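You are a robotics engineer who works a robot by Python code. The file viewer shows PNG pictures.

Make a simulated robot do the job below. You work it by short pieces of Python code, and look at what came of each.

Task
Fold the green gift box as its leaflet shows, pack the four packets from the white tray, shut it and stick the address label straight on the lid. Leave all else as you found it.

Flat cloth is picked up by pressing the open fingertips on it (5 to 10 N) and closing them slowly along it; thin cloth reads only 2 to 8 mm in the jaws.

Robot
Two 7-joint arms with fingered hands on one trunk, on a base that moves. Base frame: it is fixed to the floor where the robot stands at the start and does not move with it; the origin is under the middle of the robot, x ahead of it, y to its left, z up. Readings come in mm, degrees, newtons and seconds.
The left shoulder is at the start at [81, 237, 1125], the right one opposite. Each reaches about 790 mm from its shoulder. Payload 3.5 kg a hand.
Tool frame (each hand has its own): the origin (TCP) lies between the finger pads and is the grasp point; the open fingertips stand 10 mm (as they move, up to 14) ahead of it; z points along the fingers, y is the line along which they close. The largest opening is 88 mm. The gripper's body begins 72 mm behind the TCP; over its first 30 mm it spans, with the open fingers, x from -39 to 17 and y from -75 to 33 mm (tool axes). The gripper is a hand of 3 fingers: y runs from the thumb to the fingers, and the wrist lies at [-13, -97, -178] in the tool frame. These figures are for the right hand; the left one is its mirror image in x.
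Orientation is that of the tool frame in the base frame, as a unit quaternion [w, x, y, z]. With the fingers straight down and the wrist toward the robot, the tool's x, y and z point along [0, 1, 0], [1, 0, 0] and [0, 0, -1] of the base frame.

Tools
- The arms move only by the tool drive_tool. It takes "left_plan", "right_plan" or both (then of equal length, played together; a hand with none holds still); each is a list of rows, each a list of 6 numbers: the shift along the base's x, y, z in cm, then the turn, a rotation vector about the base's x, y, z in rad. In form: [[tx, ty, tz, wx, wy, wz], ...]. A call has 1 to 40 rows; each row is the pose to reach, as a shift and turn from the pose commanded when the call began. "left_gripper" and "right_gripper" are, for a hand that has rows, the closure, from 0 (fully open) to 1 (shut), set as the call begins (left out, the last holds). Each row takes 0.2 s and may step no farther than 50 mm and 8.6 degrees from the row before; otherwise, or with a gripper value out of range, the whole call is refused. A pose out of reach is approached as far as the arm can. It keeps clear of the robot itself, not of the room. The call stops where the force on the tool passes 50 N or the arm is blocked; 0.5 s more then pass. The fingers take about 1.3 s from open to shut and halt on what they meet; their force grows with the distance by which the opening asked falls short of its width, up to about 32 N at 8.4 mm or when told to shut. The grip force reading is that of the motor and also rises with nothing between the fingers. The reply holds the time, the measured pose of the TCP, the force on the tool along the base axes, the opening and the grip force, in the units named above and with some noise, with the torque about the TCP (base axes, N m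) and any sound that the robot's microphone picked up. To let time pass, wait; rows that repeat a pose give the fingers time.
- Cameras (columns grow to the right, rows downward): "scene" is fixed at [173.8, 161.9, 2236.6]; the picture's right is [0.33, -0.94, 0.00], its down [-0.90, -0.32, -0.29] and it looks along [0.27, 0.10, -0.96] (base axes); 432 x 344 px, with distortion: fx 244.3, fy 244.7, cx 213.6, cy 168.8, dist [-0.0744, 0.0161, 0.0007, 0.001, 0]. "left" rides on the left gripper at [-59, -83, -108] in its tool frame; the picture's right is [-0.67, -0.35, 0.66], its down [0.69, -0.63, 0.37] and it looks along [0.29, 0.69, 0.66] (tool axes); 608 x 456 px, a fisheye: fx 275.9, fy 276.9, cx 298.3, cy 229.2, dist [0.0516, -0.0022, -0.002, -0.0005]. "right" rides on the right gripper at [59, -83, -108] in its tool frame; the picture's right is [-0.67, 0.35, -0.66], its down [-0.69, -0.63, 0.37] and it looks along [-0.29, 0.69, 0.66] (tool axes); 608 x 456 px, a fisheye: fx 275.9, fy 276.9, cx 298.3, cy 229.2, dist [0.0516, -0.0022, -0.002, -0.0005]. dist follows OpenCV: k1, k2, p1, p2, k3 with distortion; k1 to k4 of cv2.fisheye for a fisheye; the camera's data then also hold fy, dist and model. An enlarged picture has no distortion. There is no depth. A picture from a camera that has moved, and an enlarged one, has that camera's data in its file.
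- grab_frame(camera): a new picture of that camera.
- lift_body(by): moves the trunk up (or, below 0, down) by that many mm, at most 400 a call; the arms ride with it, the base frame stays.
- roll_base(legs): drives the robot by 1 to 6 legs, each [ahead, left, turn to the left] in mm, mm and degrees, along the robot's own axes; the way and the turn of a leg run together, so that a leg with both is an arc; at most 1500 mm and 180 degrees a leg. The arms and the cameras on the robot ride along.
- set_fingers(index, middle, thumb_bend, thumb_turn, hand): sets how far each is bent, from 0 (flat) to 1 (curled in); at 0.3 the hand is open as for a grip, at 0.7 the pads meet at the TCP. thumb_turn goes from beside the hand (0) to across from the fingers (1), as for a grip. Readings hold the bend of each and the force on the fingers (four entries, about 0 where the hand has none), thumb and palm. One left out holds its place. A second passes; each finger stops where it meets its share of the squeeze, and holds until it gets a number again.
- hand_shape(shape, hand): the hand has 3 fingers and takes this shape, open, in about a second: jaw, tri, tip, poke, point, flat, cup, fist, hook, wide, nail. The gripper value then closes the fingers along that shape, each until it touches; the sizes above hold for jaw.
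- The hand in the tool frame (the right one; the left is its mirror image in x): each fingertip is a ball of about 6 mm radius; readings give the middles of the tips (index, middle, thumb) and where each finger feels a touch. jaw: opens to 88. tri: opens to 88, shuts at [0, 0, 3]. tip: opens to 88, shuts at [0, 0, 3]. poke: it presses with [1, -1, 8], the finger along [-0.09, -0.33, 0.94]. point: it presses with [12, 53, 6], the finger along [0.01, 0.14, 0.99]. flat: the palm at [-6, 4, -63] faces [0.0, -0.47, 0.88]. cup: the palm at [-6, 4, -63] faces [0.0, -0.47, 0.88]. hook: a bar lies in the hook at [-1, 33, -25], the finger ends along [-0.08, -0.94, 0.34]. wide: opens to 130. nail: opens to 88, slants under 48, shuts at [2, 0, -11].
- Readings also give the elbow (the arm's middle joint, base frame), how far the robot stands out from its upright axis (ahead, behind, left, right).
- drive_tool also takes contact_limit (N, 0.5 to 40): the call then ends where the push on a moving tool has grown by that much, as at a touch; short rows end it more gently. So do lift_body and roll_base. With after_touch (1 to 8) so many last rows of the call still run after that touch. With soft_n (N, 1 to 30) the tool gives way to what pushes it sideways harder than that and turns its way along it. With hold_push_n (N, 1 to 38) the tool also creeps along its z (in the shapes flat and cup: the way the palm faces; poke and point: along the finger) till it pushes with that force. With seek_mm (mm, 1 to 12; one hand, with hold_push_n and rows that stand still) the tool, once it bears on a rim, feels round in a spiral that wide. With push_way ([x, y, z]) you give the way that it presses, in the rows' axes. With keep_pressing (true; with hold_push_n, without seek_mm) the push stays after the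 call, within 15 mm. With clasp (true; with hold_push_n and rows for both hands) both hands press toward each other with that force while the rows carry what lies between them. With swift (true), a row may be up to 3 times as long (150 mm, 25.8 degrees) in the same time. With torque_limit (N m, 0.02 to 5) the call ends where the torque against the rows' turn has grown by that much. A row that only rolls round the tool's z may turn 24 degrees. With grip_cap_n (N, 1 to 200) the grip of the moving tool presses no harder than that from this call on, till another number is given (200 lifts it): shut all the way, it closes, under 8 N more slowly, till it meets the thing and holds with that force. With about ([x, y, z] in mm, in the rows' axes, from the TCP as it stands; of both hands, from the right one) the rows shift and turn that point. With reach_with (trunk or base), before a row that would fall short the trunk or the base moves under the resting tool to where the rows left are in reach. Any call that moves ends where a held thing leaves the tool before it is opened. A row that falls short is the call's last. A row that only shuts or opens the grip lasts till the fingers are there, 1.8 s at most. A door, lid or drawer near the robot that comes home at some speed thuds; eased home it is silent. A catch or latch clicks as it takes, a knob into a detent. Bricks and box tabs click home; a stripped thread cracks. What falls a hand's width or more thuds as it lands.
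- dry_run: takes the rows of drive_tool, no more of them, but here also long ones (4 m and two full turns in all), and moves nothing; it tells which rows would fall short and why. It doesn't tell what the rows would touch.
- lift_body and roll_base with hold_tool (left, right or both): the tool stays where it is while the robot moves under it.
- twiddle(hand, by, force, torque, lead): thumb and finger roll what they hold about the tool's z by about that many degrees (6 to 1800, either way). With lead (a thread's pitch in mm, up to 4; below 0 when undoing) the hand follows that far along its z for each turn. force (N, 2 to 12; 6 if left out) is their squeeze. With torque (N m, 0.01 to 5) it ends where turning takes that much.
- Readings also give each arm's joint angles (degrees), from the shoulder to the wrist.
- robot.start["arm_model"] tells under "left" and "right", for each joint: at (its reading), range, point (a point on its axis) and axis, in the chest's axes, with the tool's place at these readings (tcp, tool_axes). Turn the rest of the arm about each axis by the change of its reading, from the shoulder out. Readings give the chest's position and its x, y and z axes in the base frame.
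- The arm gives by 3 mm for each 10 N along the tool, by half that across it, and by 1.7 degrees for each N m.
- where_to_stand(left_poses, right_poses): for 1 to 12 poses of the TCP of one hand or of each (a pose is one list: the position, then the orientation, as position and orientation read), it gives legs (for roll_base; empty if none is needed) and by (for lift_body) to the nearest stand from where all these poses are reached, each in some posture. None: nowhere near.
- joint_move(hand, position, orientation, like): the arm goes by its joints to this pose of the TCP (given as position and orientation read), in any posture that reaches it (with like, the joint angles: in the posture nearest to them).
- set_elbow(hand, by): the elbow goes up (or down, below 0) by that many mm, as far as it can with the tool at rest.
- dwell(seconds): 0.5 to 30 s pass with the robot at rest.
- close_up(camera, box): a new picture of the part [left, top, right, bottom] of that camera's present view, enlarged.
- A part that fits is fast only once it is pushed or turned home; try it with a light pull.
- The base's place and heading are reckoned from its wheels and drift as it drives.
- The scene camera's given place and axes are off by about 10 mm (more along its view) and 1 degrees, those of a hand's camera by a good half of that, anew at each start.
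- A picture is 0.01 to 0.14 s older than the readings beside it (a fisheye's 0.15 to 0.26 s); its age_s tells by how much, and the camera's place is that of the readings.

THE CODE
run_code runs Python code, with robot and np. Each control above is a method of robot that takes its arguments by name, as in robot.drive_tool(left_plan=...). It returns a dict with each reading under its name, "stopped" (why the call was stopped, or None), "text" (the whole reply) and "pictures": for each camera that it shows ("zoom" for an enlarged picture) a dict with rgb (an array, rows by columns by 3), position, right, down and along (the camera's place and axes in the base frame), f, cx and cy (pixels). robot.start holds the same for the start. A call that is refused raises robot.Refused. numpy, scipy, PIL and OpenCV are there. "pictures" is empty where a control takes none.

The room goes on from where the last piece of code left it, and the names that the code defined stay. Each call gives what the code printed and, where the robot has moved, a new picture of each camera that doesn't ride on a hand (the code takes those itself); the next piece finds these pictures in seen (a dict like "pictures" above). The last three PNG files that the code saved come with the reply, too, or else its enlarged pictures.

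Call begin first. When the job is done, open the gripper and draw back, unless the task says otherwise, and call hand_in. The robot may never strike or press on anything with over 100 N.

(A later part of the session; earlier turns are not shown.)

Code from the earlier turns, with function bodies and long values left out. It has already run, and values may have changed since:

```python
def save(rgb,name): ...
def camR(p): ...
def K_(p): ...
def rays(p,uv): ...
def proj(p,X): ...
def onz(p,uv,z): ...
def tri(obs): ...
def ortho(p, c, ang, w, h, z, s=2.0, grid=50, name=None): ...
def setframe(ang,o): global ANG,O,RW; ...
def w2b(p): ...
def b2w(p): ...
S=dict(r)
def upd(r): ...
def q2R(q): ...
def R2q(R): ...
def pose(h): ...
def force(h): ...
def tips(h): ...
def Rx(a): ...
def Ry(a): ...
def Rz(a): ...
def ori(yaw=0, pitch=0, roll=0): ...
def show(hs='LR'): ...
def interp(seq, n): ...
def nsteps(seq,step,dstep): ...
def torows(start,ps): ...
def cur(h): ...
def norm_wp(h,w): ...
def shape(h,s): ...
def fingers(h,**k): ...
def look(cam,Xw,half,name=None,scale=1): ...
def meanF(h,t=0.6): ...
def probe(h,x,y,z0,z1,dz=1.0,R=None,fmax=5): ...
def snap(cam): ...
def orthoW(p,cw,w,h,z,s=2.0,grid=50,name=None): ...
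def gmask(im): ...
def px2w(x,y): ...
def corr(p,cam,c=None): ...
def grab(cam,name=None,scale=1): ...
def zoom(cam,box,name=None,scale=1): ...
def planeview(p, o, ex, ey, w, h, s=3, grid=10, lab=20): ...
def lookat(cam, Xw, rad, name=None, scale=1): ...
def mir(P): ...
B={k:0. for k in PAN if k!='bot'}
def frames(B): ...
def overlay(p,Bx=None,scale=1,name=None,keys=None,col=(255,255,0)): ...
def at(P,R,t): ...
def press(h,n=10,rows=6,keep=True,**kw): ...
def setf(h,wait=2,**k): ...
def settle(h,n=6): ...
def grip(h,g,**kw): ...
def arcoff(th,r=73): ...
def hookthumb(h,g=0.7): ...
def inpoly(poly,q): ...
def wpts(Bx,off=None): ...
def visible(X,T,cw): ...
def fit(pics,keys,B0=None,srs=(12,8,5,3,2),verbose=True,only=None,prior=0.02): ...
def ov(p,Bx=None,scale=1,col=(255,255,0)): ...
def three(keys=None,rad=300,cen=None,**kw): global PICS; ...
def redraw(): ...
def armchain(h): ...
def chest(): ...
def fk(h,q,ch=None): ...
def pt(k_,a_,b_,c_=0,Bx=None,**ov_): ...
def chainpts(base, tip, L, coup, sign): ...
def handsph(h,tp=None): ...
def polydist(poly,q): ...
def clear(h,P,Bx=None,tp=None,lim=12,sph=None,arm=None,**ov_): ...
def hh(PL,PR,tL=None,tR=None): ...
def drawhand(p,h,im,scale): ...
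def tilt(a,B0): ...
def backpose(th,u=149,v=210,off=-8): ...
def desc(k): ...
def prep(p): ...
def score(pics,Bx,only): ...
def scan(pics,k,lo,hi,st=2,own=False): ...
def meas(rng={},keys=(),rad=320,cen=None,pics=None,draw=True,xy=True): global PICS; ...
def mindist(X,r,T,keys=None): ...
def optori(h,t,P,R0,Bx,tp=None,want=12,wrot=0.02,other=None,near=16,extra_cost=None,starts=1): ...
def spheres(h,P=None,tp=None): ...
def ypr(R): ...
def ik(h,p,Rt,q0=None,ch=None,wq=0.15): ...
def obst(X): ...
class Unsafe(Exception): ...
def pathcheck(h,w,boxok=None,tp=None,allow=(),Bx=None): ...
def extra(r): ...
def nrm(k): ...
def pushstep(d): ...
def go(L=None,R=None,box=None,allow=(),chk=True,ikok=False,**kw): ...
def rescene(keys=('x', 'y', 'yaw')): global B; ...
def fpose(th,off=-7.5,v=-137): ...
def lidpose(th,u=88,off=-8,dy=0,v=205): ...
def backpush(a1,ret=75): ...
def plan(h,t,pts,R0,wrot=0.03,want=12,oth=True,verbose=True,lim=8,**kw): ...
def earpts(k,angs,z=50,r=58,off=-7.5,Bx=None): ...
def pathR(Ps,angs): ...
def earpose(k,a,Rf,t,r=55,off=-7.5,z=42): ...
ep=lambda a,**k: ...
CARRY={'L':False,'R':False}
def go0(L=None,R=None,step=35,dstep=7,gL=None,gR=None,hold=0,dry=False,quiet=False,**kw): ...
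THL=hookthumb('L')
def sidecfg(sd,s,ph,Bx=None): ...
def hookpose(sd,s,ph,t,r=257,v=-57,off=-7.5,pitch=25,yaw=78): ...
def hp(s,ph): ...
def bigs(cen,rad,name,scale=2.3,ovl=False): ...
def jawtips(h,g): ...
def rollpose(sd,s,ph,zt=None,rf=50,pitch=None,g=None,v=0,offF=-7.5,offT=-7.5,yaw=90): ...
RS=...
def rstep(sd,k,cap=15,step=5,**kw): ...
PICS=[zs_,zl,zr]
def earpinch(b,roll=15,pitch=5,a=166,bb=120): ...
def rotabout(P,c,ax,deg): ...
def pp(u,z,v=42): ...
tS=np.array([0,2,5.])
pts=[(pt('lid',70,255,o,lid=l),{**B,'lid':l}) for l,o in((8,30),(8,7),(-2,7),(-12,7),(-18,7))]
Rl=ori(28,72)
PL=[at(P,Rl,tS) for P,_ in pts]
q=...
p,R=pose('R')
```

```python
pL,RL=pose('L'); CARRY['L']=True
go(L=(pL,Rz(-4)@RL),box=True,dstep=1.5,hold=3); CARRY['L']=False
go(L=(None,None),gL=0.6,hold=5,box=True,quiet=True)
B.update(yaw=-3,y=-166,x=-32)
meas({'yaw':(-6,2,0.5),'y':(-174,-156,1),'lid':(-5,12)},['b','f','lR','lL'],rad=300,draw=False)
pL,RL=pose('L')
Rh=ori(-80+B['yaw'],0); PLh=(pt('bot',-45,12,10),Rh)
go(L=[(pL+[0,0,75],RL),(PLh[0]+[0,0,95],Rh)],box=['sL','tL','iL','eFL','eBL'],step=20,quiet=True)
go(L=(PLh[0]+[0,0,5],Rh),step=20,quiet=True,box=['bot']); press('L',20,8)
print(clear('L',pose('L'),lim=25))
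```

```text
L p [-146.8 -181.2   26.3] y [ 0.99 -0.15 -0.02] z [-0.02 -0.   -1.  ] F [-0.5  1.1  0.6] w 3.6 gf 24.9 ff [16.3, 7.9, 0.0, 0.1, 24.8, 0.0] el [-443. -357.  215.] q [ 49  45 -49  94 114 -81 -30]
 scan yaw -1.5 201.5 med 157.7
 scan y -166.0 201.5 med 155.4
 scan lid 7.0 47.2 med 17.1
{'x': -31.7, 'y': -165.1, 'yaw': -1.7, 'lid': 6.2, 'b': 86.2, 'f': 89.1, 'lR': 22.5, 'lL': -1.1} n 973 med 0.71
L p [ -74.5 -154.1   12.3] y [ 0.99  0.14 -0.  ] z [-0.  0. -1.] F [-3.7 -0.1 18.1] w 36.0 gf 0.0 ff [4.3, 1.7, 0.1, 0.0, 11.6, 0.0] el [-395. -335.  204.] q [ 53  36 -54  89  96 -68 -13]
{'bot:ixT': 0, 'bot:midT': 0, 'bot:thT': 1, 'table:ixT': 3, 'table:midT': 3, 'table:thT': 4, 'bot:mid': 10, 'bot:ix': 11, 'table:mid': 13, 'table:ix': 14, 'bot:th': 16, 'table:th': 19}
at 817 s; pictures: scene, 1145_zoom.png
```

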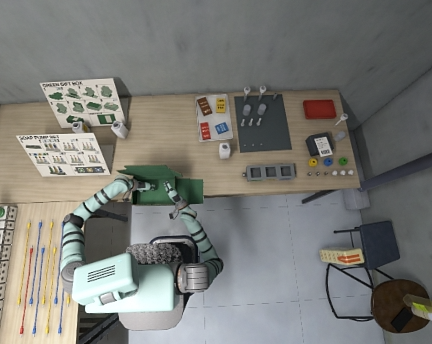

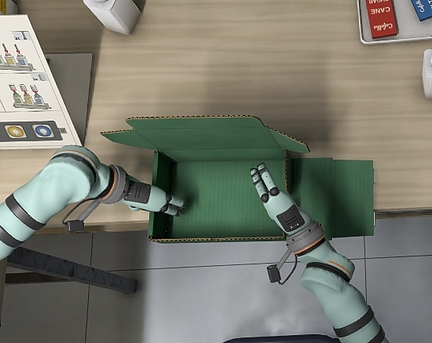

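```python
meas({},['b','f','lid'],rad=300,draw=False)
Rl=ori(22,72)
def lp(l,o=9): return at(pt('lid',65,255,o,lid=l),Rl,tS)
go(R=lp(B['lid'],22),box=['lid','tuck','lR'],step=20,quiet=True)
for l in (2,-6,-14,-20):
    go(R=lp(l),box=['lid','tuck','lR'],step=6,hold=4,quiet=True); print(l,force('R').round(1),S['right_mean force'],S['right_finger forces'],force('L').round(1))
    if np.linalg.norm(force('R'))>4: break
B['lid']=l+4
meas({'lid':(-25,10),'b':(78,92)},['f','lR','lL'],rad=300,draw=False)
go(R=lp(5,22),box=['lid','tuck','lR'],step=15,hold=3,quiet=True)
meas({'lid':(-25,10),'b':(78,92)},['f','lR','lL'],rad=300)
```

```text
{'x': -31.6, 'y': -165.4, 'yaw': -1.7, 'b': 85.8, 'f': 89.4, 'lid': 6.7} n 1054 med 0.66
2 [ 0.1 -1.2  0.7] [-0.47, 0.13, -0.11] [0.0, 0.0, 0.0, 0.1, 0.0, 0.0] [-1.5 -1.3 20.2]
-6 [ 0.3 -1.1  0.7] [-0.8, -0.38, 0.57] [0.0, 0.0, 0.1, 0.0, 0.0, 0.0] [-0.3 -0.7 17.6]
-14 [-0.5 -1.3  0.2] [-1.25, -0.05, 0.26] [0.0, 0.0, 0.0, 0.0, 0.0, 0.0] [-1.4  0.2 19.5]
-20 [-0.4 -1.7  0.5] [-1.59, -0.99, 0.0] [0.0, 0.1, 0.0, 0.0, 0.0, 0.0] [-2.4  0.1 20.3]
 scan lid -19.0 42.7 med 17.2
 scan b 86.0 59.0 med 32.8
{'x': -31.5, 'y': -165.0, 'yaw': -1.8, 'lid': -16.3, 'b': 83.0, 'f': 89.1, 'lR': 26.6, 'lL': -0.4} n 927 med 0.63
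 scan lid -3.0 48.1 med 12.6
 scan b 84.0 73.5 med 38.9
{'x': -30.9, 'y': -165.0, 'yaw': -2.0, 'lid': -3.8, 'b': 83.3, 'f': 89.1, 'lR': 22.6, 'lL': 1.5} n 874 med 0.71
at 830 s; pictures: scene, a.png, b.png, c.png
```

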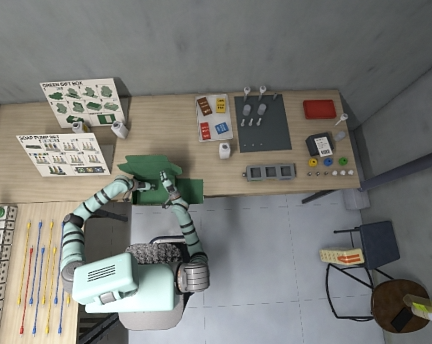

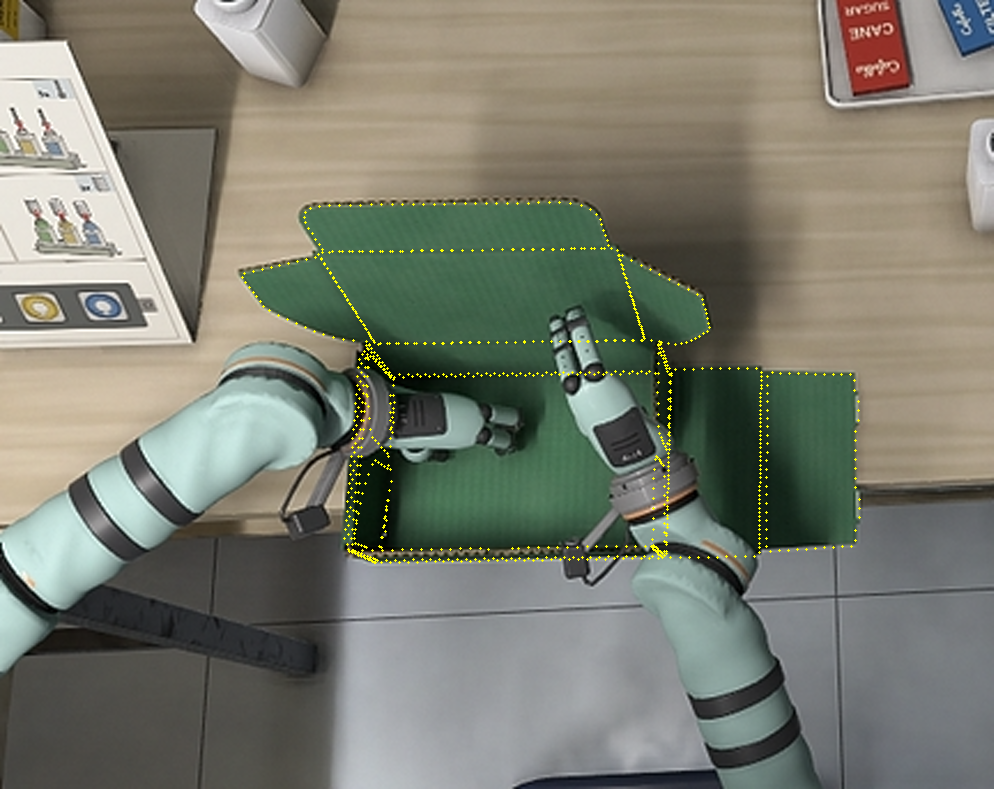

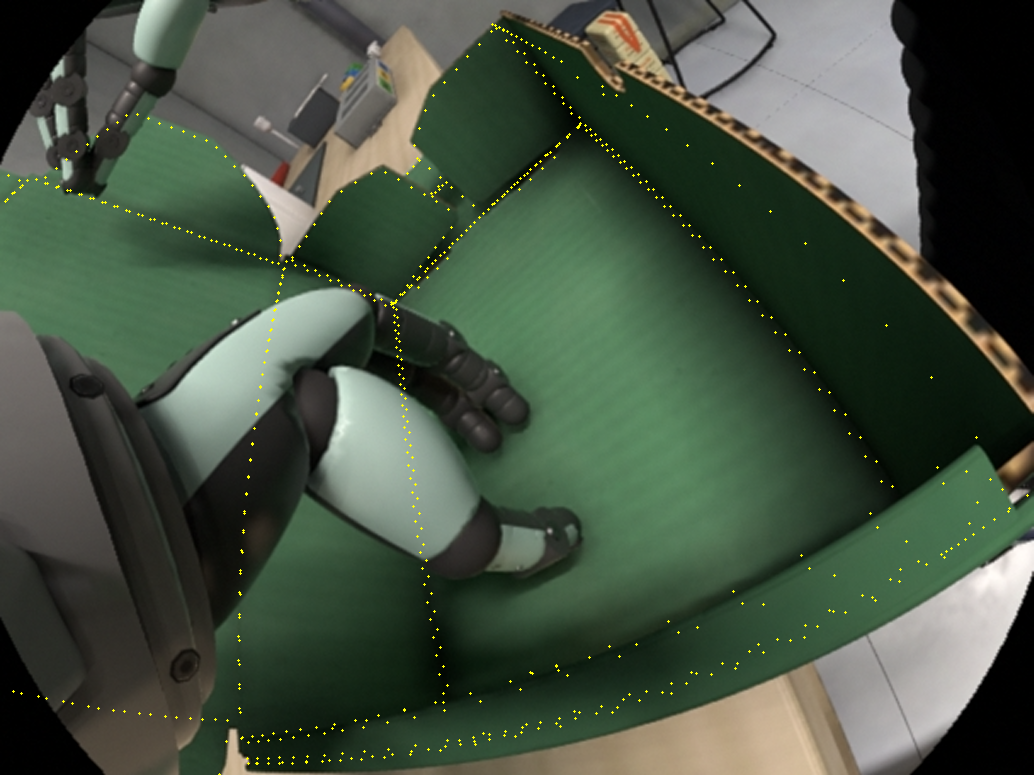

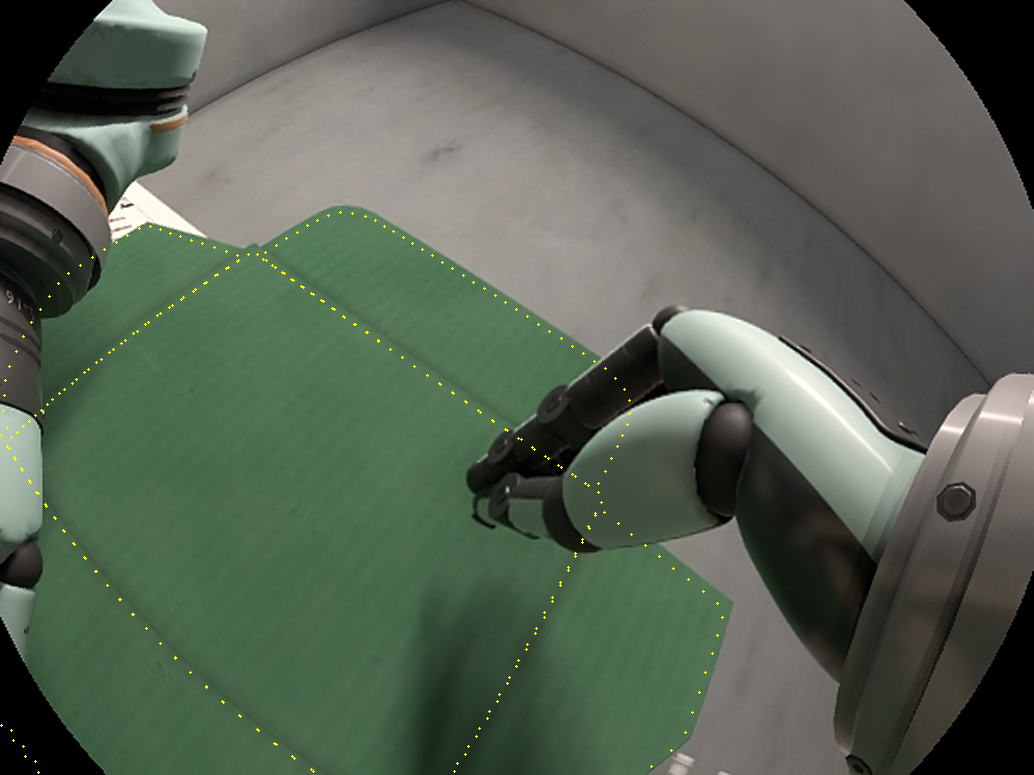

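```python
Rl=ori(5,72)
def fp(lid,lR,o=9): return at(pt('lR',154,240,o,lid=lid,lR=lR),Rl,tS)
W=[fp(B['lid'],B['lR'],28)]
print(pathcheck('R',W))
go(R=W,step=20,quiet=True,box=['lid','tuck','lR'])
for l,f_ in ((-4,20),(-8,8),(-12,-2),(-14,-10)):
    go(R=fp(l,f_),box=['lid','tuck','lR'],step=6,hold=4,quiet=True); print(l,f_,S['right_mean force'])
B.update(lid=-12,lR=0)
meas({'lid':(-28,0),'lR':(-20,25)},['b'],rad=300,draw=False)
p,R=pose('R'); go(R=(p+[15,-65,0],R),box=['lid','tuck','lR'],step=15,hold=3,quiet=True)
meas({'lid':(-25,10),'lR':(-20,25)},['b','f','lL'],rad=300)
```

```text
({}, np.float64(0.0002700074701880065), {})
-4 20 [-0.56, 0.21, -0.09]
-8 8 [-0.8, 0.0, -0.12]
-12 -2 [-0.63, -0.09, 0.01]
-14 -10 [-1.19, -0.83, 0.52]
 scan lid -12.0 35.1 med 8.9
 scan lR -12.0 11.9 med 2.6
{'x': -32.0, 'y': -165.1, 'yaw': -1.9, 'lid': -10.3, 'lR': -11.1, 'b': 82.2} n 929 med 0.65
 scan lid -1.0 36.4 med 12.2
 scan lR -2.0 17.5 med 4.9
{'x': -32.1, 'y': -164.6, 'yaw': -1.9, 'lid': -4.5, 'lR': -2.3, 'b': 84.1, 'f': 88.8, 'lL': -0.7} n 948 med 0.72
at 847 s; pictures: scene, a.png, b.png, c.png
```

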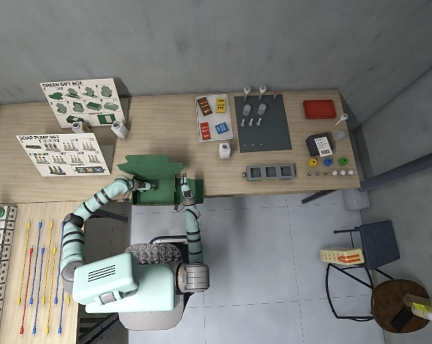

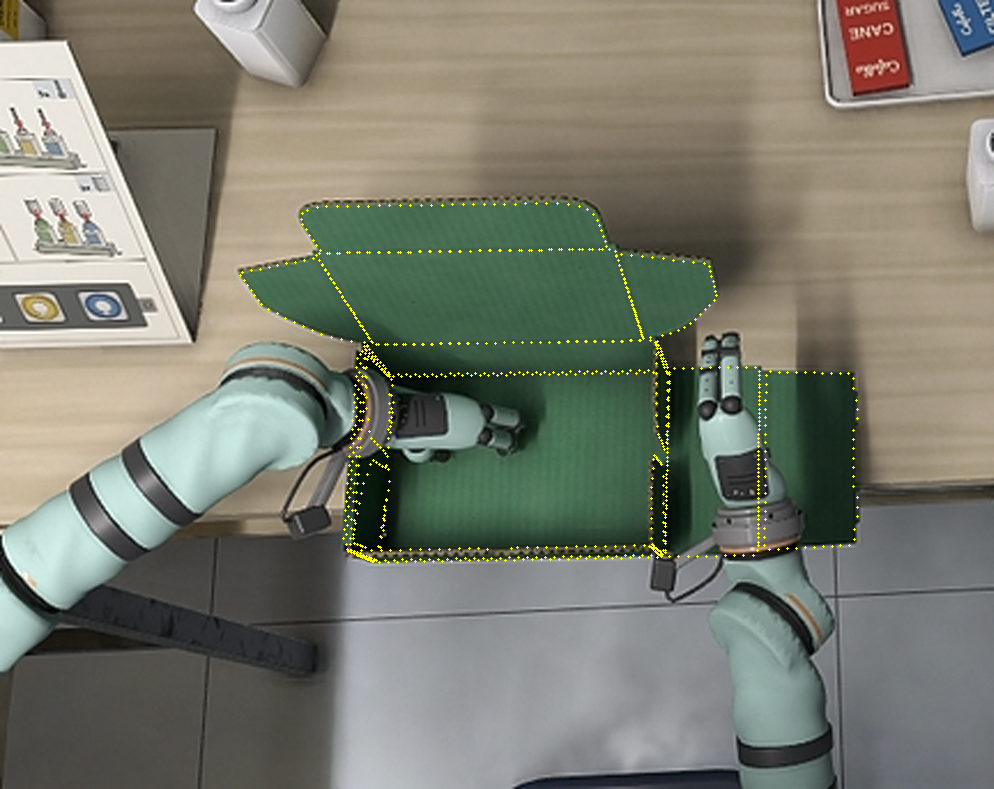

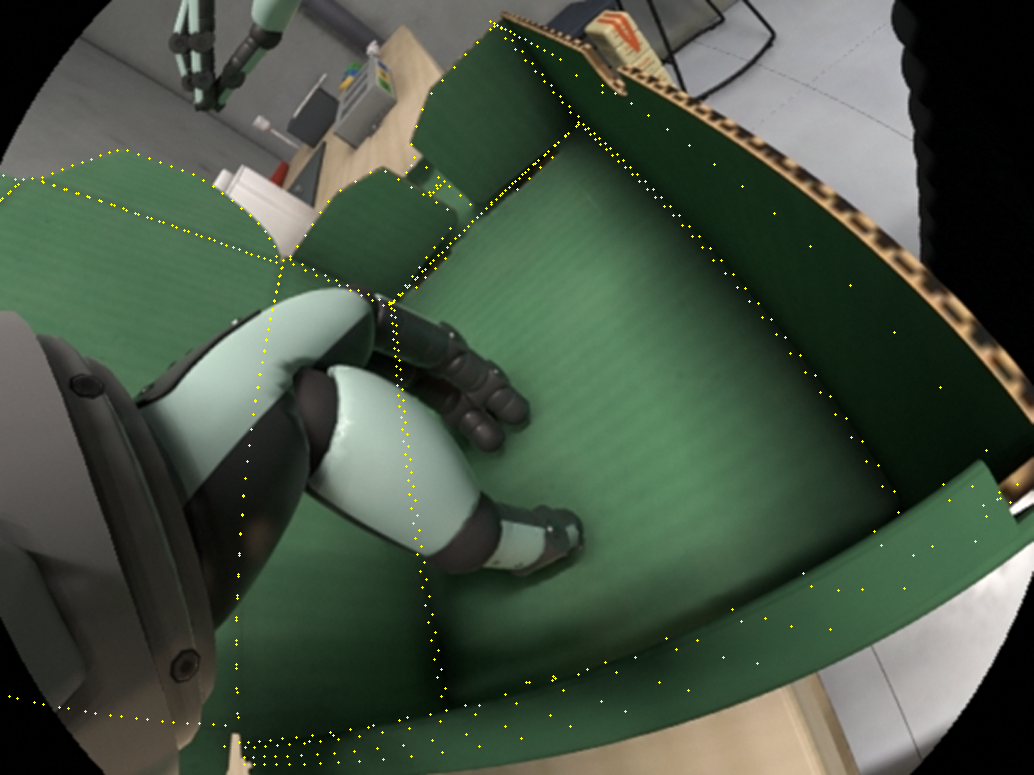

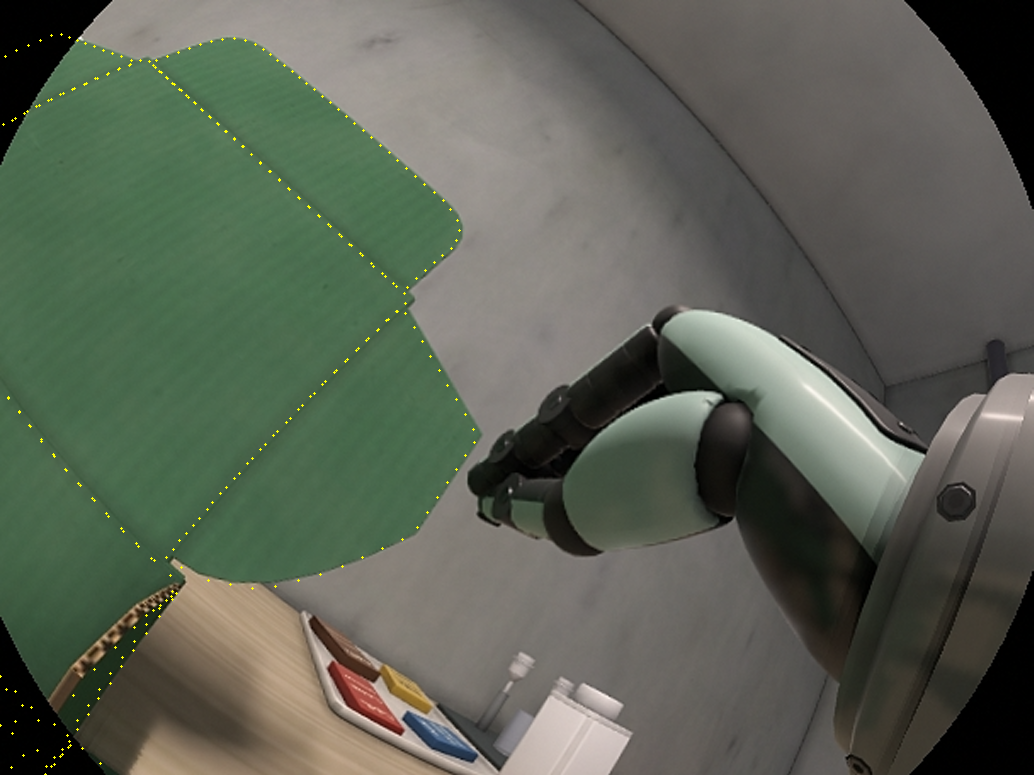

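```python
Bn=dict(B)
def hpR(s,ph,t,**k):
    a=dict(v=np.interp(s,[15,35,60,80],[-59,-45,-30,-20]),pitch=np.interp(s,[0,20],[15,25])); a.update(k)
    return hookpose('R',s,ph,t,**a)
THR=THL*[-1,1,1]
A0=hpR(0,0,THR,r=290,off=-13)
go(R=[(np.array([170,-215,150.]),ori(40,35)),(A0[0]+[0,0,80],A0[1])],step=30,gR=0.5)
THR=hookthumb('R'); print(THR)
A0=hpR(0,0,THR,r=290,off=-13); A1=hpR(0,0,THR,off=-13); q=None
for nm,P,Bx in [('A0',A0,B),('A1',A1,B)]+[((s,ph),hpR(s,ph,THR),sidecfg('R',s,ph)) for s,ph in((0,0),(15,5),(35,8),(60,10),(80,12),(90,15),(90,45),(90,65),(90,85))]:
    q,e,er,J=ik('R',*P,q); print(nm,round(e),q.round(),hh(pose('L'),P)[0],J[3].round(0),clear('R',P,Bx=Bx,arm=J,lim=14))
```

```text
R p [ 235.4 -224.2   62.7] y [-0.94  0.23  0.26] z [-0.25  0.07 -0.96] F [0.  0.3 0.1] w 42.8 gf 0.1 ff [0.0, 0.0, 0.0, 0.1, 0.0, 0.0] el [ 450. -523.  188.] q [ 13  58  -9 104 126 -81 -39]
R tips [[-0.5, 48.4, 1.0], [-7.6, -3.1, -39.6], [-0.4, -50.0, 1.0]] [0.32, 0.93, 0.35, 0.98] 76.1
R tips [[2.1, 19.1, -11.1], [-8.2, -3.5, -38.5], [1.2, -19.4, -10.5]] [0.7, 0.93, 0.5, 1.0] 26.3
[[9.8, 75.1, -17.0], [-9.6, 43.9, -5.6], [1.2, -19.4, -10.5]] [0.06, 0.38, 0.45, 1.0]
[  1.2 -19.4 -10.5]
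A0 0 [ 11.  49. -12.  95. 121. -80. -49.] 201 [ 423. -530.  151.] {'iR:midT': -6, 'iR:mid': 3, 'table:midT': 7, 'iR:ixT': 10, 'table:mid': 10, 'tR:ixT': 11, 'sR:ixT': 12}
A1 0 [ 12.  47. -15.  98. 115. -78. -45.] 170 [ 413. -525.  143.] {'tR:midT': -6, 'iR:midT': -6, 'sR:midT': -2, 'iR:th': 0, 'sR:mid': 3, 'tR:mid': 3, 'iR:mid': 4, 'iR:thT': 5, 'table:midT': 6, 'table:mid': 9, 'sR:ixT': 10, 'iR:thb': 14}
(0, 0) 0 [ 12.  47. -15.  99. 116. -78. -45.] 169 [ 416. -524.  145.] {'tR:midT': -3, 'iR:midT': -3, 'iR:thT': -1, 'sR:midT': 0, 'iR:th': 0, 'table:midT': 7, 'sR:mid': 8, 'tR:mid': 8, 'iR:mid': 9, 'table:mid': 14}
(15, 5) 0 [ 11.  49. -10. 102. 124. -78. -45.] 173 [ 422. -530.  150.] {'iR:thT': 0, 'iR:th': 5}
(35, 8) 0 [ 16.  50. -10. 105. 126. -77. -38.] 164 [ 425. -508.  161.] {'iR:thT': 0, 'iR:th': 9}
(60, 10) 0 [ 24.  49. -14. 109. 120. -74. -28.] 136 [ 416. -469.  170.] {'iR:thT': 0}
(80, 12) 0 [ 31.  45. -19. 109. 113. -72. -20.] 111 [ 394. -437.  169.] {'iR:thT': 0}
(90, 15) 0 [ 33.  42. -22. 110. 108. -71. -16.] 92 [ 379. -424.  164.] {'iR:thT': 0}
(90, 45) 0 [ 34.  38. -25. 109. 103. -70. -15.] 60 [ 359. -416.  154.] {'iR:thT': 0, 'iR:th': 11}
(90, 65) 0 [ 34.  35. -27. 107.  99. -68. -16.] 42 [ 347. -416.  144.] {'iR:thT': 0, 'iR:th': 5}
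(90, 85) 0 [ 33.  33. -28. 105.  97. -67. -19.] 20 [ 337. -421.  134.] {'iR:th': -2, 'iR:thT': -2}
at 861 s; pictures: scene
```

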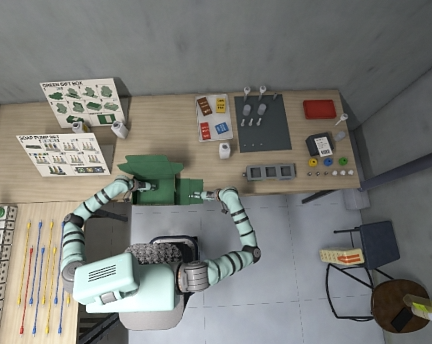

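```python
setf('R',index=0,middle=0); setf('R',index=0,middle=0); THR=np.array(S['right_fingertips'][2])
A0=hpR(0,0,THR,r=290,off=-13); A1=hpR(0,0,THR,off=-13)
for P in (A0,A1): print(clear('R',P,lim=14))
go(R=A0,step=20,quiet=True); go(R=A1,step=8,box=['iR'],hold=1)
lookat('right',tips('R')[2],70,'a.png',1.5)
go(R=[hpR(s,ph,THR) for s,ph in((0,0),(7,3),(15,5),(25,7),(35,8))],step=8,hold=3,box=['iR'],quiet=True); print(force('R'),S['right_finger forces'])
B.update(sidecfg('R',33,10)); meas({'sR':(20,45),'iR':(0,20)},cen=[70,-160,50],rad=220,draw=False,xy=False)
bigs([70,-160,50],200,'b.png',ovl=True)
```

```text
[[9.9, 81.0, -21.1], [-9.8, 75.5, -7.5], [1.2, -19.4, -10.5]] [0.0, 0.13, 0.4, 1.0]
[[9.9, 81.0, -21.1], [-9.8, 89.0, -16.9], [1.2, -19.4, -10.5]] [0.0, 0.0, 0.41, 1.0]
{'sR:midT': 14, 'tR:midT': 14}
{'iR:th': 0, 'iR:thT': 5, 'sR:midT': 14, 'iR:thb': 14}
R p [ 199.4 -224.4  -16.4] y [-0.94  0.23  0.26] z [-0.25  0.07 -0.97] F [ 1.2 -0.3  0.3] w 87.1 gf 0.8 ff [0.0, 0.1, 0.0, 0.0, 1.4, 0.1] el [ 411. -526.  142.] q [ 12  46 -14  99 115 -78 -45]
[ 0.86 -0.79 -0.8 ] [0.1, 0.0, 0.1, 0.0, 0.8, 0.1]
 scan sR 42.0 37.1 med 29.3
 scan iR 0.0 5.6 med 4.1
{'sR': 41.5, 'iR': -13.9} n 1266 med 0.83
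at 874 s; pictures: scene, a.png, b.png
```

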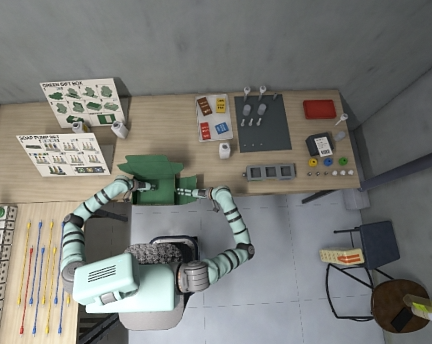

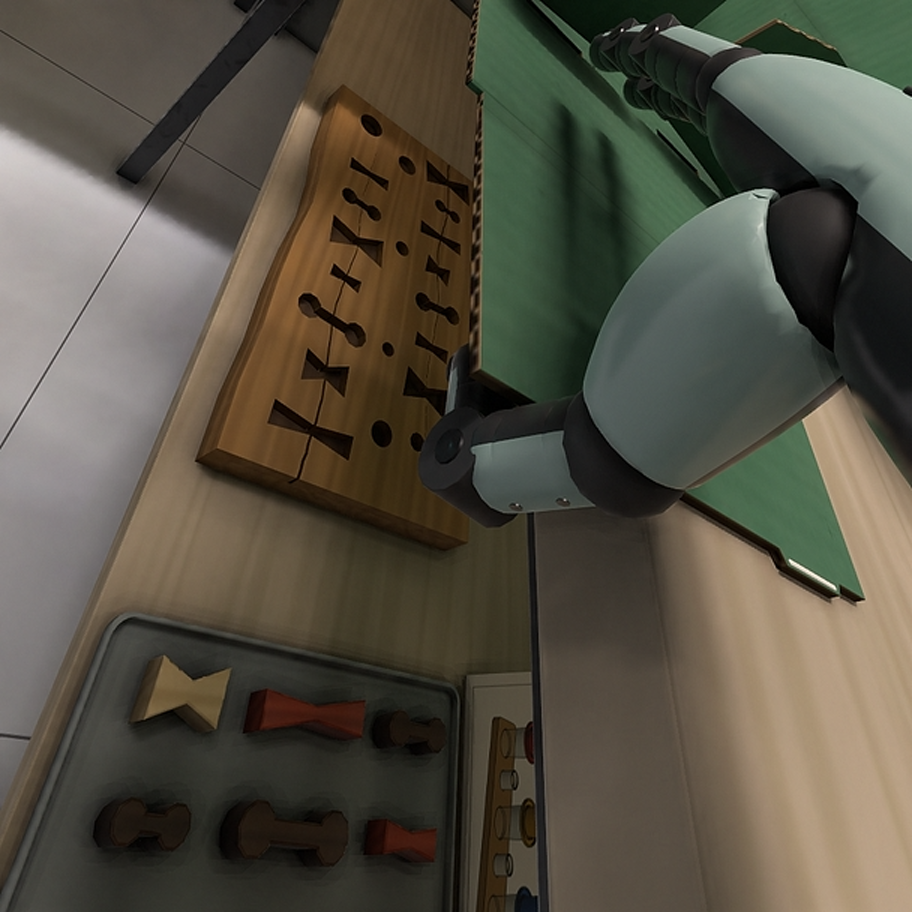

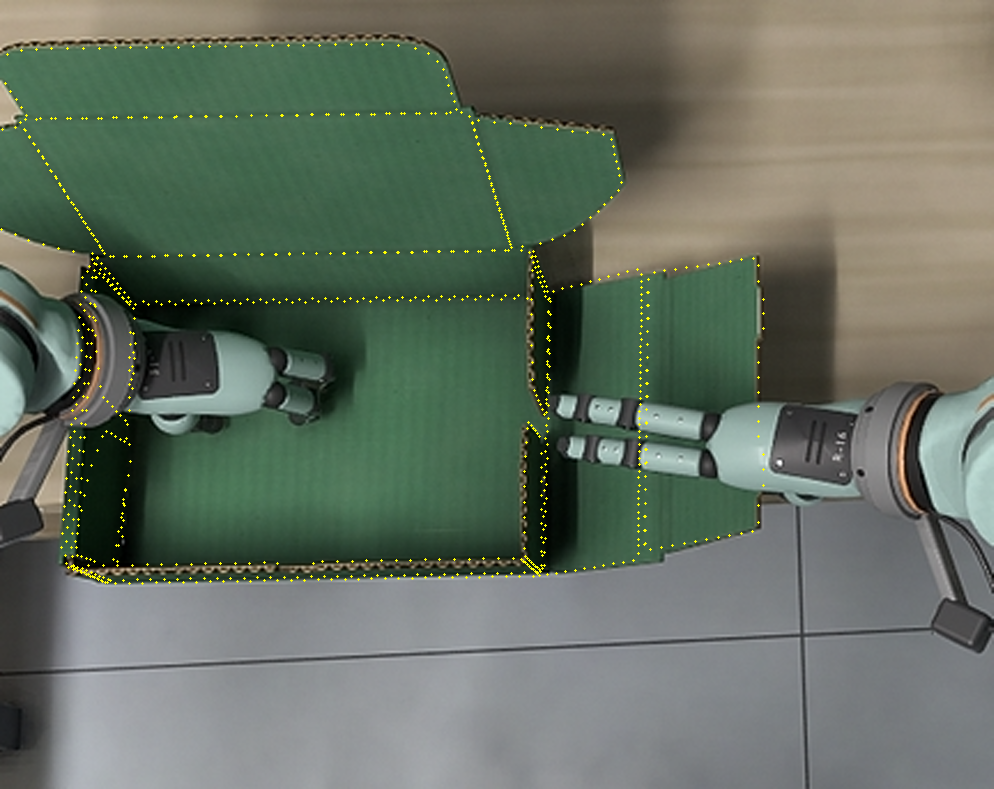

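```python
B.update(sidecfg('R',33,10))
go(R=[hpR(s,ph,THR) for s,ph in((47,9),(60,10),(70,11),(80,12),(90,15))],step=8,hold=3,box=['iR'],quiet=True); print(force('R'),S['right_finger forces'])
B.update(sidecfg('R',87,20))
go(R=[hpR(90,ph,THR) for ph in(25,35,45,55)],step=6,hold=3,box=['iR'],quiet=True); print(force('R'),S['right_finger forces'])
B.update(sidecfg('R',90,52))
bigs([70,-160,60],160,'a.png',ovl=False); lookat('left',pt('bot',110,0,60),110,'b.png',1.6)
W=[hookpose('R',90,ph,THR,v=-20,pitch=p_) for ph,p_ in((65,24),(75,22),(85,20),(92,18))]
print([hh(pose('L'),P) for P in W])
```

```text
[ 0.02  1.08 -0.1 ] [0.0, 0.1, 0.0, 0.0, 0.7, 0.0]
[ 1.75 -0.73  1.7 ] [0.0, 0.0, 0.1, 0.0, 1.7, 0.1]
[(31, np.str_('flange'), np.str_('midT')), (23, np.str_('flange'), np.str_('midT')), (18, np.str_('palm'), np.str_('midT')), (8, np.str_('palm'), np.str_('midT'))]
at 881 s; pictures: scene, a.png, b.png
```

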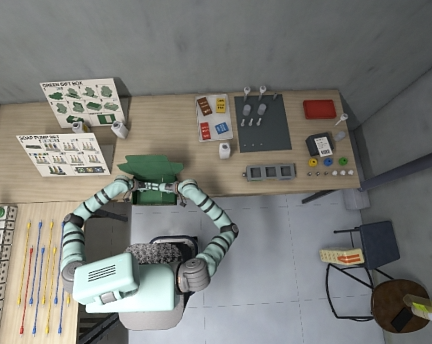

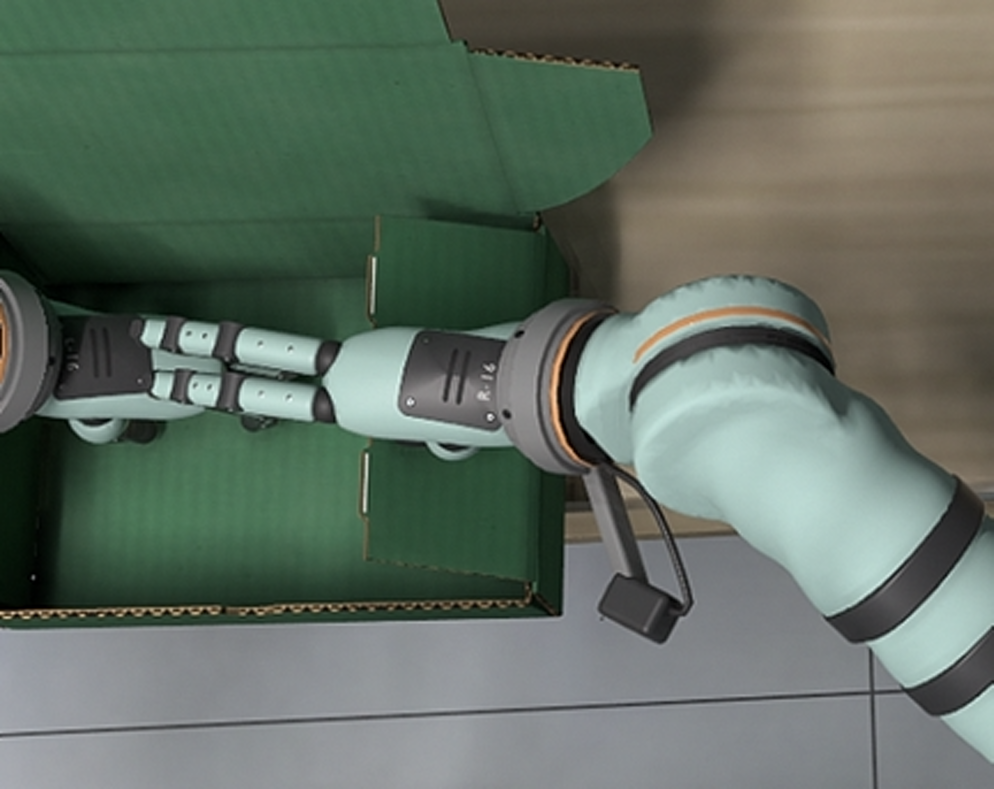

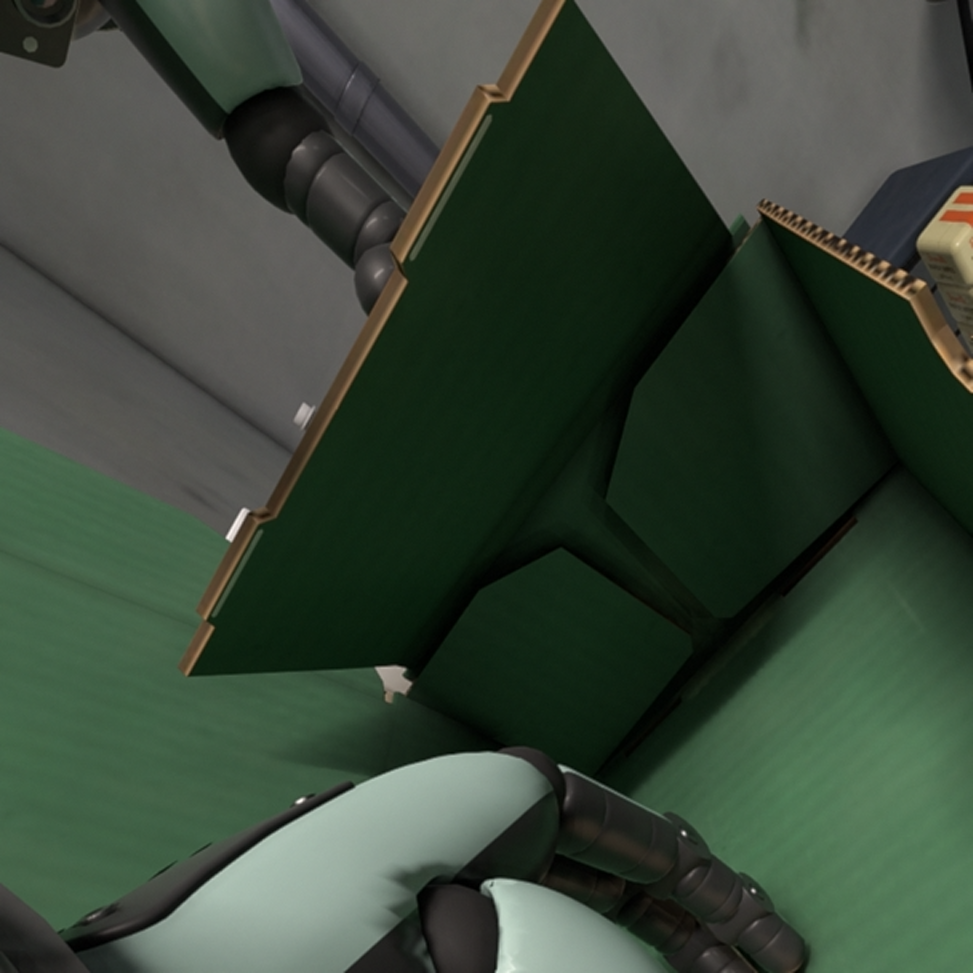

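```python
W=[hookpose('R',90,ph,THR,v=-22,pitch=p_) for ph,p_ in((65,24),(75,23),(83,22),(89,22))]
print([hh(pose('L'),P) for P in W])
go(R=W,step=6,hold=4,box=['iR','tR','sR'],quiet=True); print(force('R'),S['right_finger forces'])
B.update(sidecfg('R',90,89))
go(R=[hookpose('R',s,ph,THR,v=-20,pitch=25,off=o) for s,ph,o in((90,75,-8),(85,60,-10),(70,50,-14),(50,40,-22))],step=10,box=['iR','tR','sR'],quiet=True)
upd(robot.dwell(seconds=1))
B.update(sidecfg('R',63,55))
meas({'sR':(45,80),'iR':(5,60)},['b','f','eBR','eFR'],cen=[60,-160,70],rad=200)
```

```text
[(32, np.str_('flange'), np.str_('midT')), (24, np.str_('flange'), np.str_('midT')), (21, np.str_('flange'), np.str_('midT')), (17, np.str_('palm'), np.str_('midT'))]
[ 0.54 -0.01  2.3 ] [0.0, 0.1, 0.0, 0.1, 2.0, 0.0]
 scan sR 63.0 57.4 med 34.8
 scan iR 23.0 25.5 med 14.7
{'x': -32.4, 'y': -165.2, 'yaw': -1.9, 'sR': 64.0, 'iR': 21.5, 'b': 83.7, 'f': 87.1, 'eBR': 89.3, 'eFR': 89.4} n 1263 med 0.66
at 889 s; pictures: scene, a.png, b.png, c.png
```

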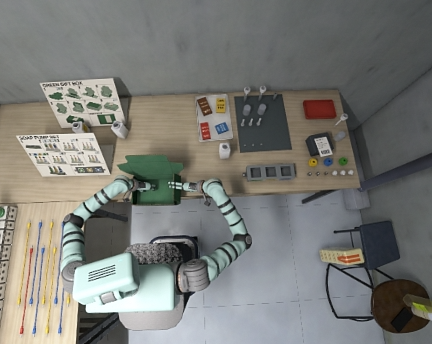

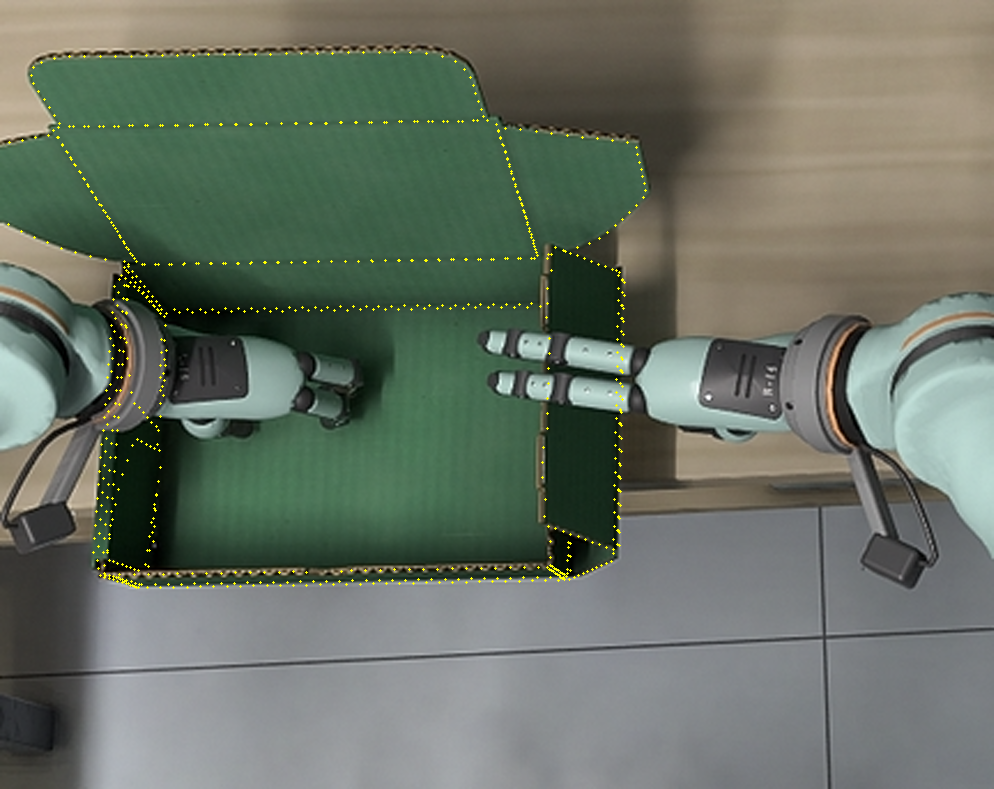

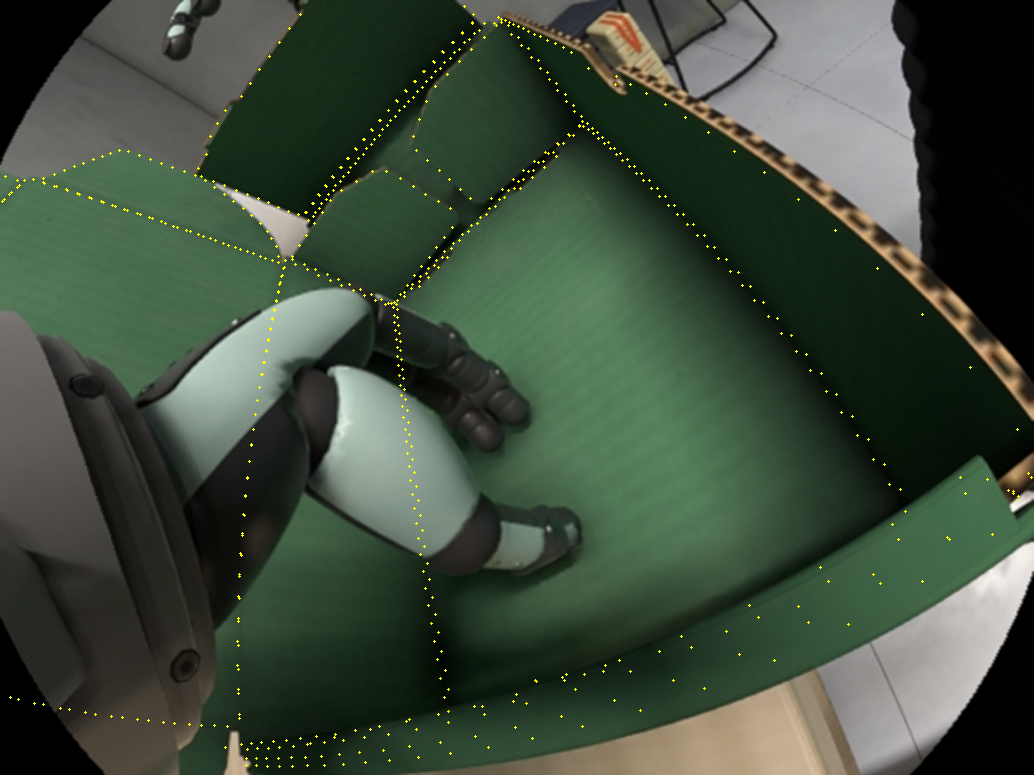

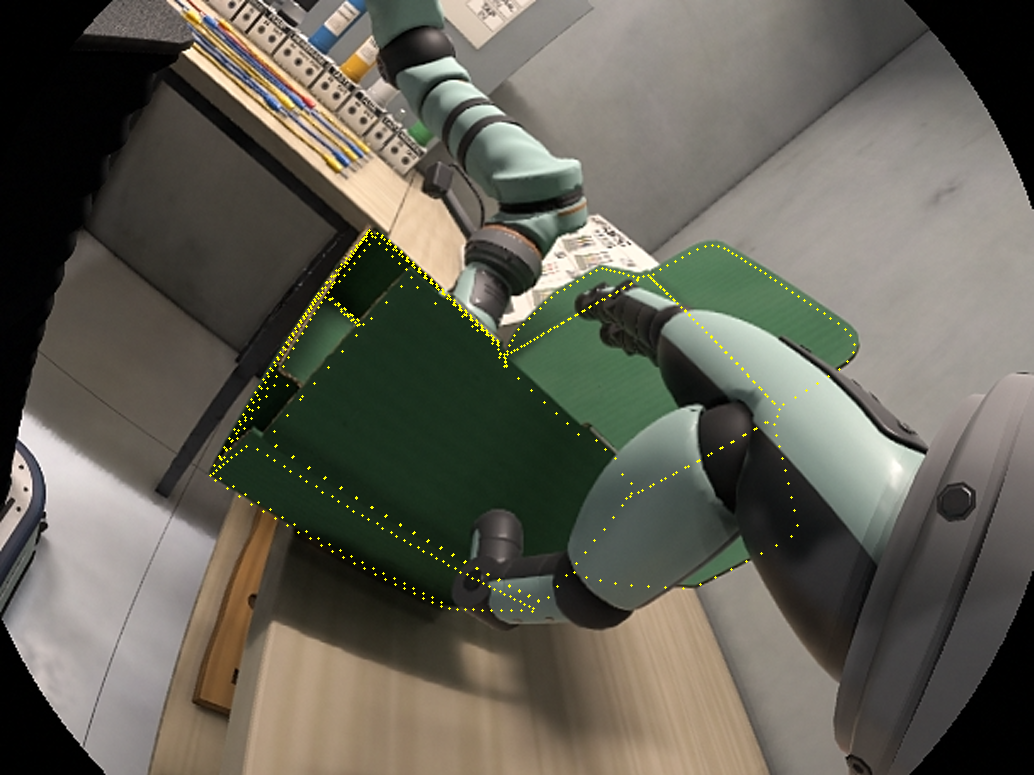

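```python
p,R=pose('R'); go(R=(p+[30,0,25],R),quiet=True)
shape('R','jaw'); settle('R'); grip('R',0.0,grip_cap_n=15)
Bn=dict(B)
RR=[dict(k,v=-24) for k in RS]; RR[0].update(s=64,ph=50); RR[1].update(ph=55)
q=None
for k in RR:
    P,g,pi,Bx=rollpose('R',**k); q,e,er,J=ik('R',*P,q); tp=jawtips('R',g)
    print(k['ph'],round(g,2),round(pi),P[0].round(0),round(e),hh(pose('L'),P,tR=tp)[0],clear('R',P,Bx=Bx,tp=tp,arm=J,lim=8))
P,g,pi,Bx=rollpose('R',**RR[0]); go(R=[(P[0]+[25,0,15],P[1]),P],step=15,quiet=True)
for k in RR[1:9]:
    rstep('R',k)
    if np.linalg.norm(force('R'))>7: break
bigs([70,-160,60],130,'a.png'); lookat('left',pt('bot',105,0,35),110,'b.png',1.6); save(ov(grab('right'),scale=1.7),'c.png')
```

```text
R tips [[4.6, 49.4, 1.0], [-9.0, 50.4, 2.6], [-0.1, -49.6, 1.6]] [0.3, 0.3, 0.36, 0.97] 82.0
R tips [[4.6, 49.4, 1.0], [-9.0, 50.4, 2.6], [-0.1, -49.6, 1.6]] [0.3, 0.3, 0.36, 0.97] 82.0
50 0.0 38 [ 152. -197.   98.] 0 154 {}
55 0.0 38 [ 106. -196.   92.] 0 110 {'iR:ixT': 0, 'iR:midT': 0}
70 0.0 38 [  77. -195.   76.] 0 78 {'iR:ixT': 0, 'iR:midT': 0}
88 0.1 36 [  69. -195.   65.] 0 69 {'iR:ixT': 0, 'iR:midT': 0}
100 0.34 28 [  61. -194.   65.] 0 64 {'iR:ixT': 0, 'iR:midT': 0, 'sR:thT': 1, 'eFR:thT': 2, 'sR:th': 7}
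115 0.41 19 [  62. -194.   57.] 0 61 {'sR:thT': 0, 'iR:ixT': 0, 'iR:midT': 0, 'eFR:thT': 2, 'sR:th': 5, 'eFR:th': 7}
130 0.5 11 [  64. -194.   50.] 0 59 {'sR:thT': 0, 'iR:ixT': 0, 'iR:midT': 0, 'eFR:thT': 2, 'sR:th': 3, 'eFR:th': 5, 'tR:th': 5}
145 0.6 4 [  67. -194.   42.] 0 61 {'sR:thT': 0, 'iR:ixT': 0, 'iR:midT': 0, 'eFR:thT': 2, 'sR:th': 2, 'eFR:th': 4, 'tR:th': 4, 'sR:thb': 7, 'tR:thb': 7}
160 0.73 1 [  73. -195.   37.] 0 66 {'sR:thT': 0, 'iR:ixT': 0, 'iR:midT': 0, 'eFR:thT': 2, 'sR:th': 3, 'eFR:th': 5, 'sR:thb': 5, 'tR:th': 5, 'tR:thb': 5}
170 0.82 2 [  77. -195.   34.] 0 72 {'sR:thT': 0, 'iR:ixT': 0, 'iR:midT': 0, 'eFR:thT': 2, 'sR:th': 4, 'eFR:th': 5, 'sR:thb': 6, 'tR:thb': 6}
180 0.92 -1 [  81. -195.   32.] 0 76 {'sR:thT': 0, 'iR:ixT': 0, 'iR:midT': 0, 'eFR:thT': 2, 'sR:th': 3, 'eFR:ixT': 4, 'eFR:midT': 4, 'eFR:th': 5, 'sR:midT': 5, 'iR:thT': 5, 'sR:ixT': 6, 'sR:thb': 6, 'tR:thb': 6}
55 g 0.0 F [0.  0.  0.8] ff [0.1, 0.5, 0.0, 0.0, 0.1, 0.1] w 82.0 [[4.6, 49.4, 1.0], [-9.0, 50.4, 2.6], [-0.1, -49.6, 1.6]]
70 g 0.0 F [ 0.8 -0.8  0.7] ff [0.0, 0.7, 0.1, 0.0, 0.0, 0.1] w 82.0 [[4.6, 49.4, 1.0], [-10.1, 50.1, 3.6], [-0.1, -49.6, 1.6]]
88 g 0.1 F [-0.3  0.7  1.6] ff [0.5, 0.8, 0.0, 0.0, 0.1, 0.0] w 77.8 [[4.3, 45.0, 3.1], [-9.0, 45.3, 3.4], [-0.3, -47.2, 1.8]]
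100 g 0.34 F [ 0.3 -0.7  1.5] ff [1.4, 0.6, 0.1, 0.0, 2.8, 0.0] w 54.6 [[5.4, 31.6, 2.9], [-8.5, 34.5, 2.5], [0.2, -33.0, 3.0]]
115 g 0.41 F [ 1.3 -0.1  2.9] ff [1.7, 0.0, 0.0, 0.0, 1.6, 0.0] w 49.5 [[4.9, 30.5, 3.0], [-9.0, 32.7, 3.0], [0.3, -31.2, 2.9]]
130 g 0.5 F [1.9 0.1 3.1] ff [2.1, 0.2, 0.1, 0.0, 2.3, 0.0] w 41.0 [[5.1, 26.4, 3.0], [-8.5, 27.8, 3.7], [-0.1, -26.9, 3.2]]
145 g 0.6 F [1.8 0.1 3.5] ff [2.0, 0.0, 0.0, 0.1, 2.7, 0.0] w 34.3 [[4.7, 20.4, 2.4], [-8.2, 23.3, 3.1], [-0.6, -22.1, 2.2]]
160 g 0.73 F [4.  0.4 4.3] ff [2.4, 0.0, 0.0, 0.1, 6.1, 0.0] w 23.8 [[4.9, 14.5, 3.2], [-8.8, 18.6, 1.7], [1.3, -16.2, 1.6]]
at 910 s; pictures: scene, a.png, b.png, c.png
```

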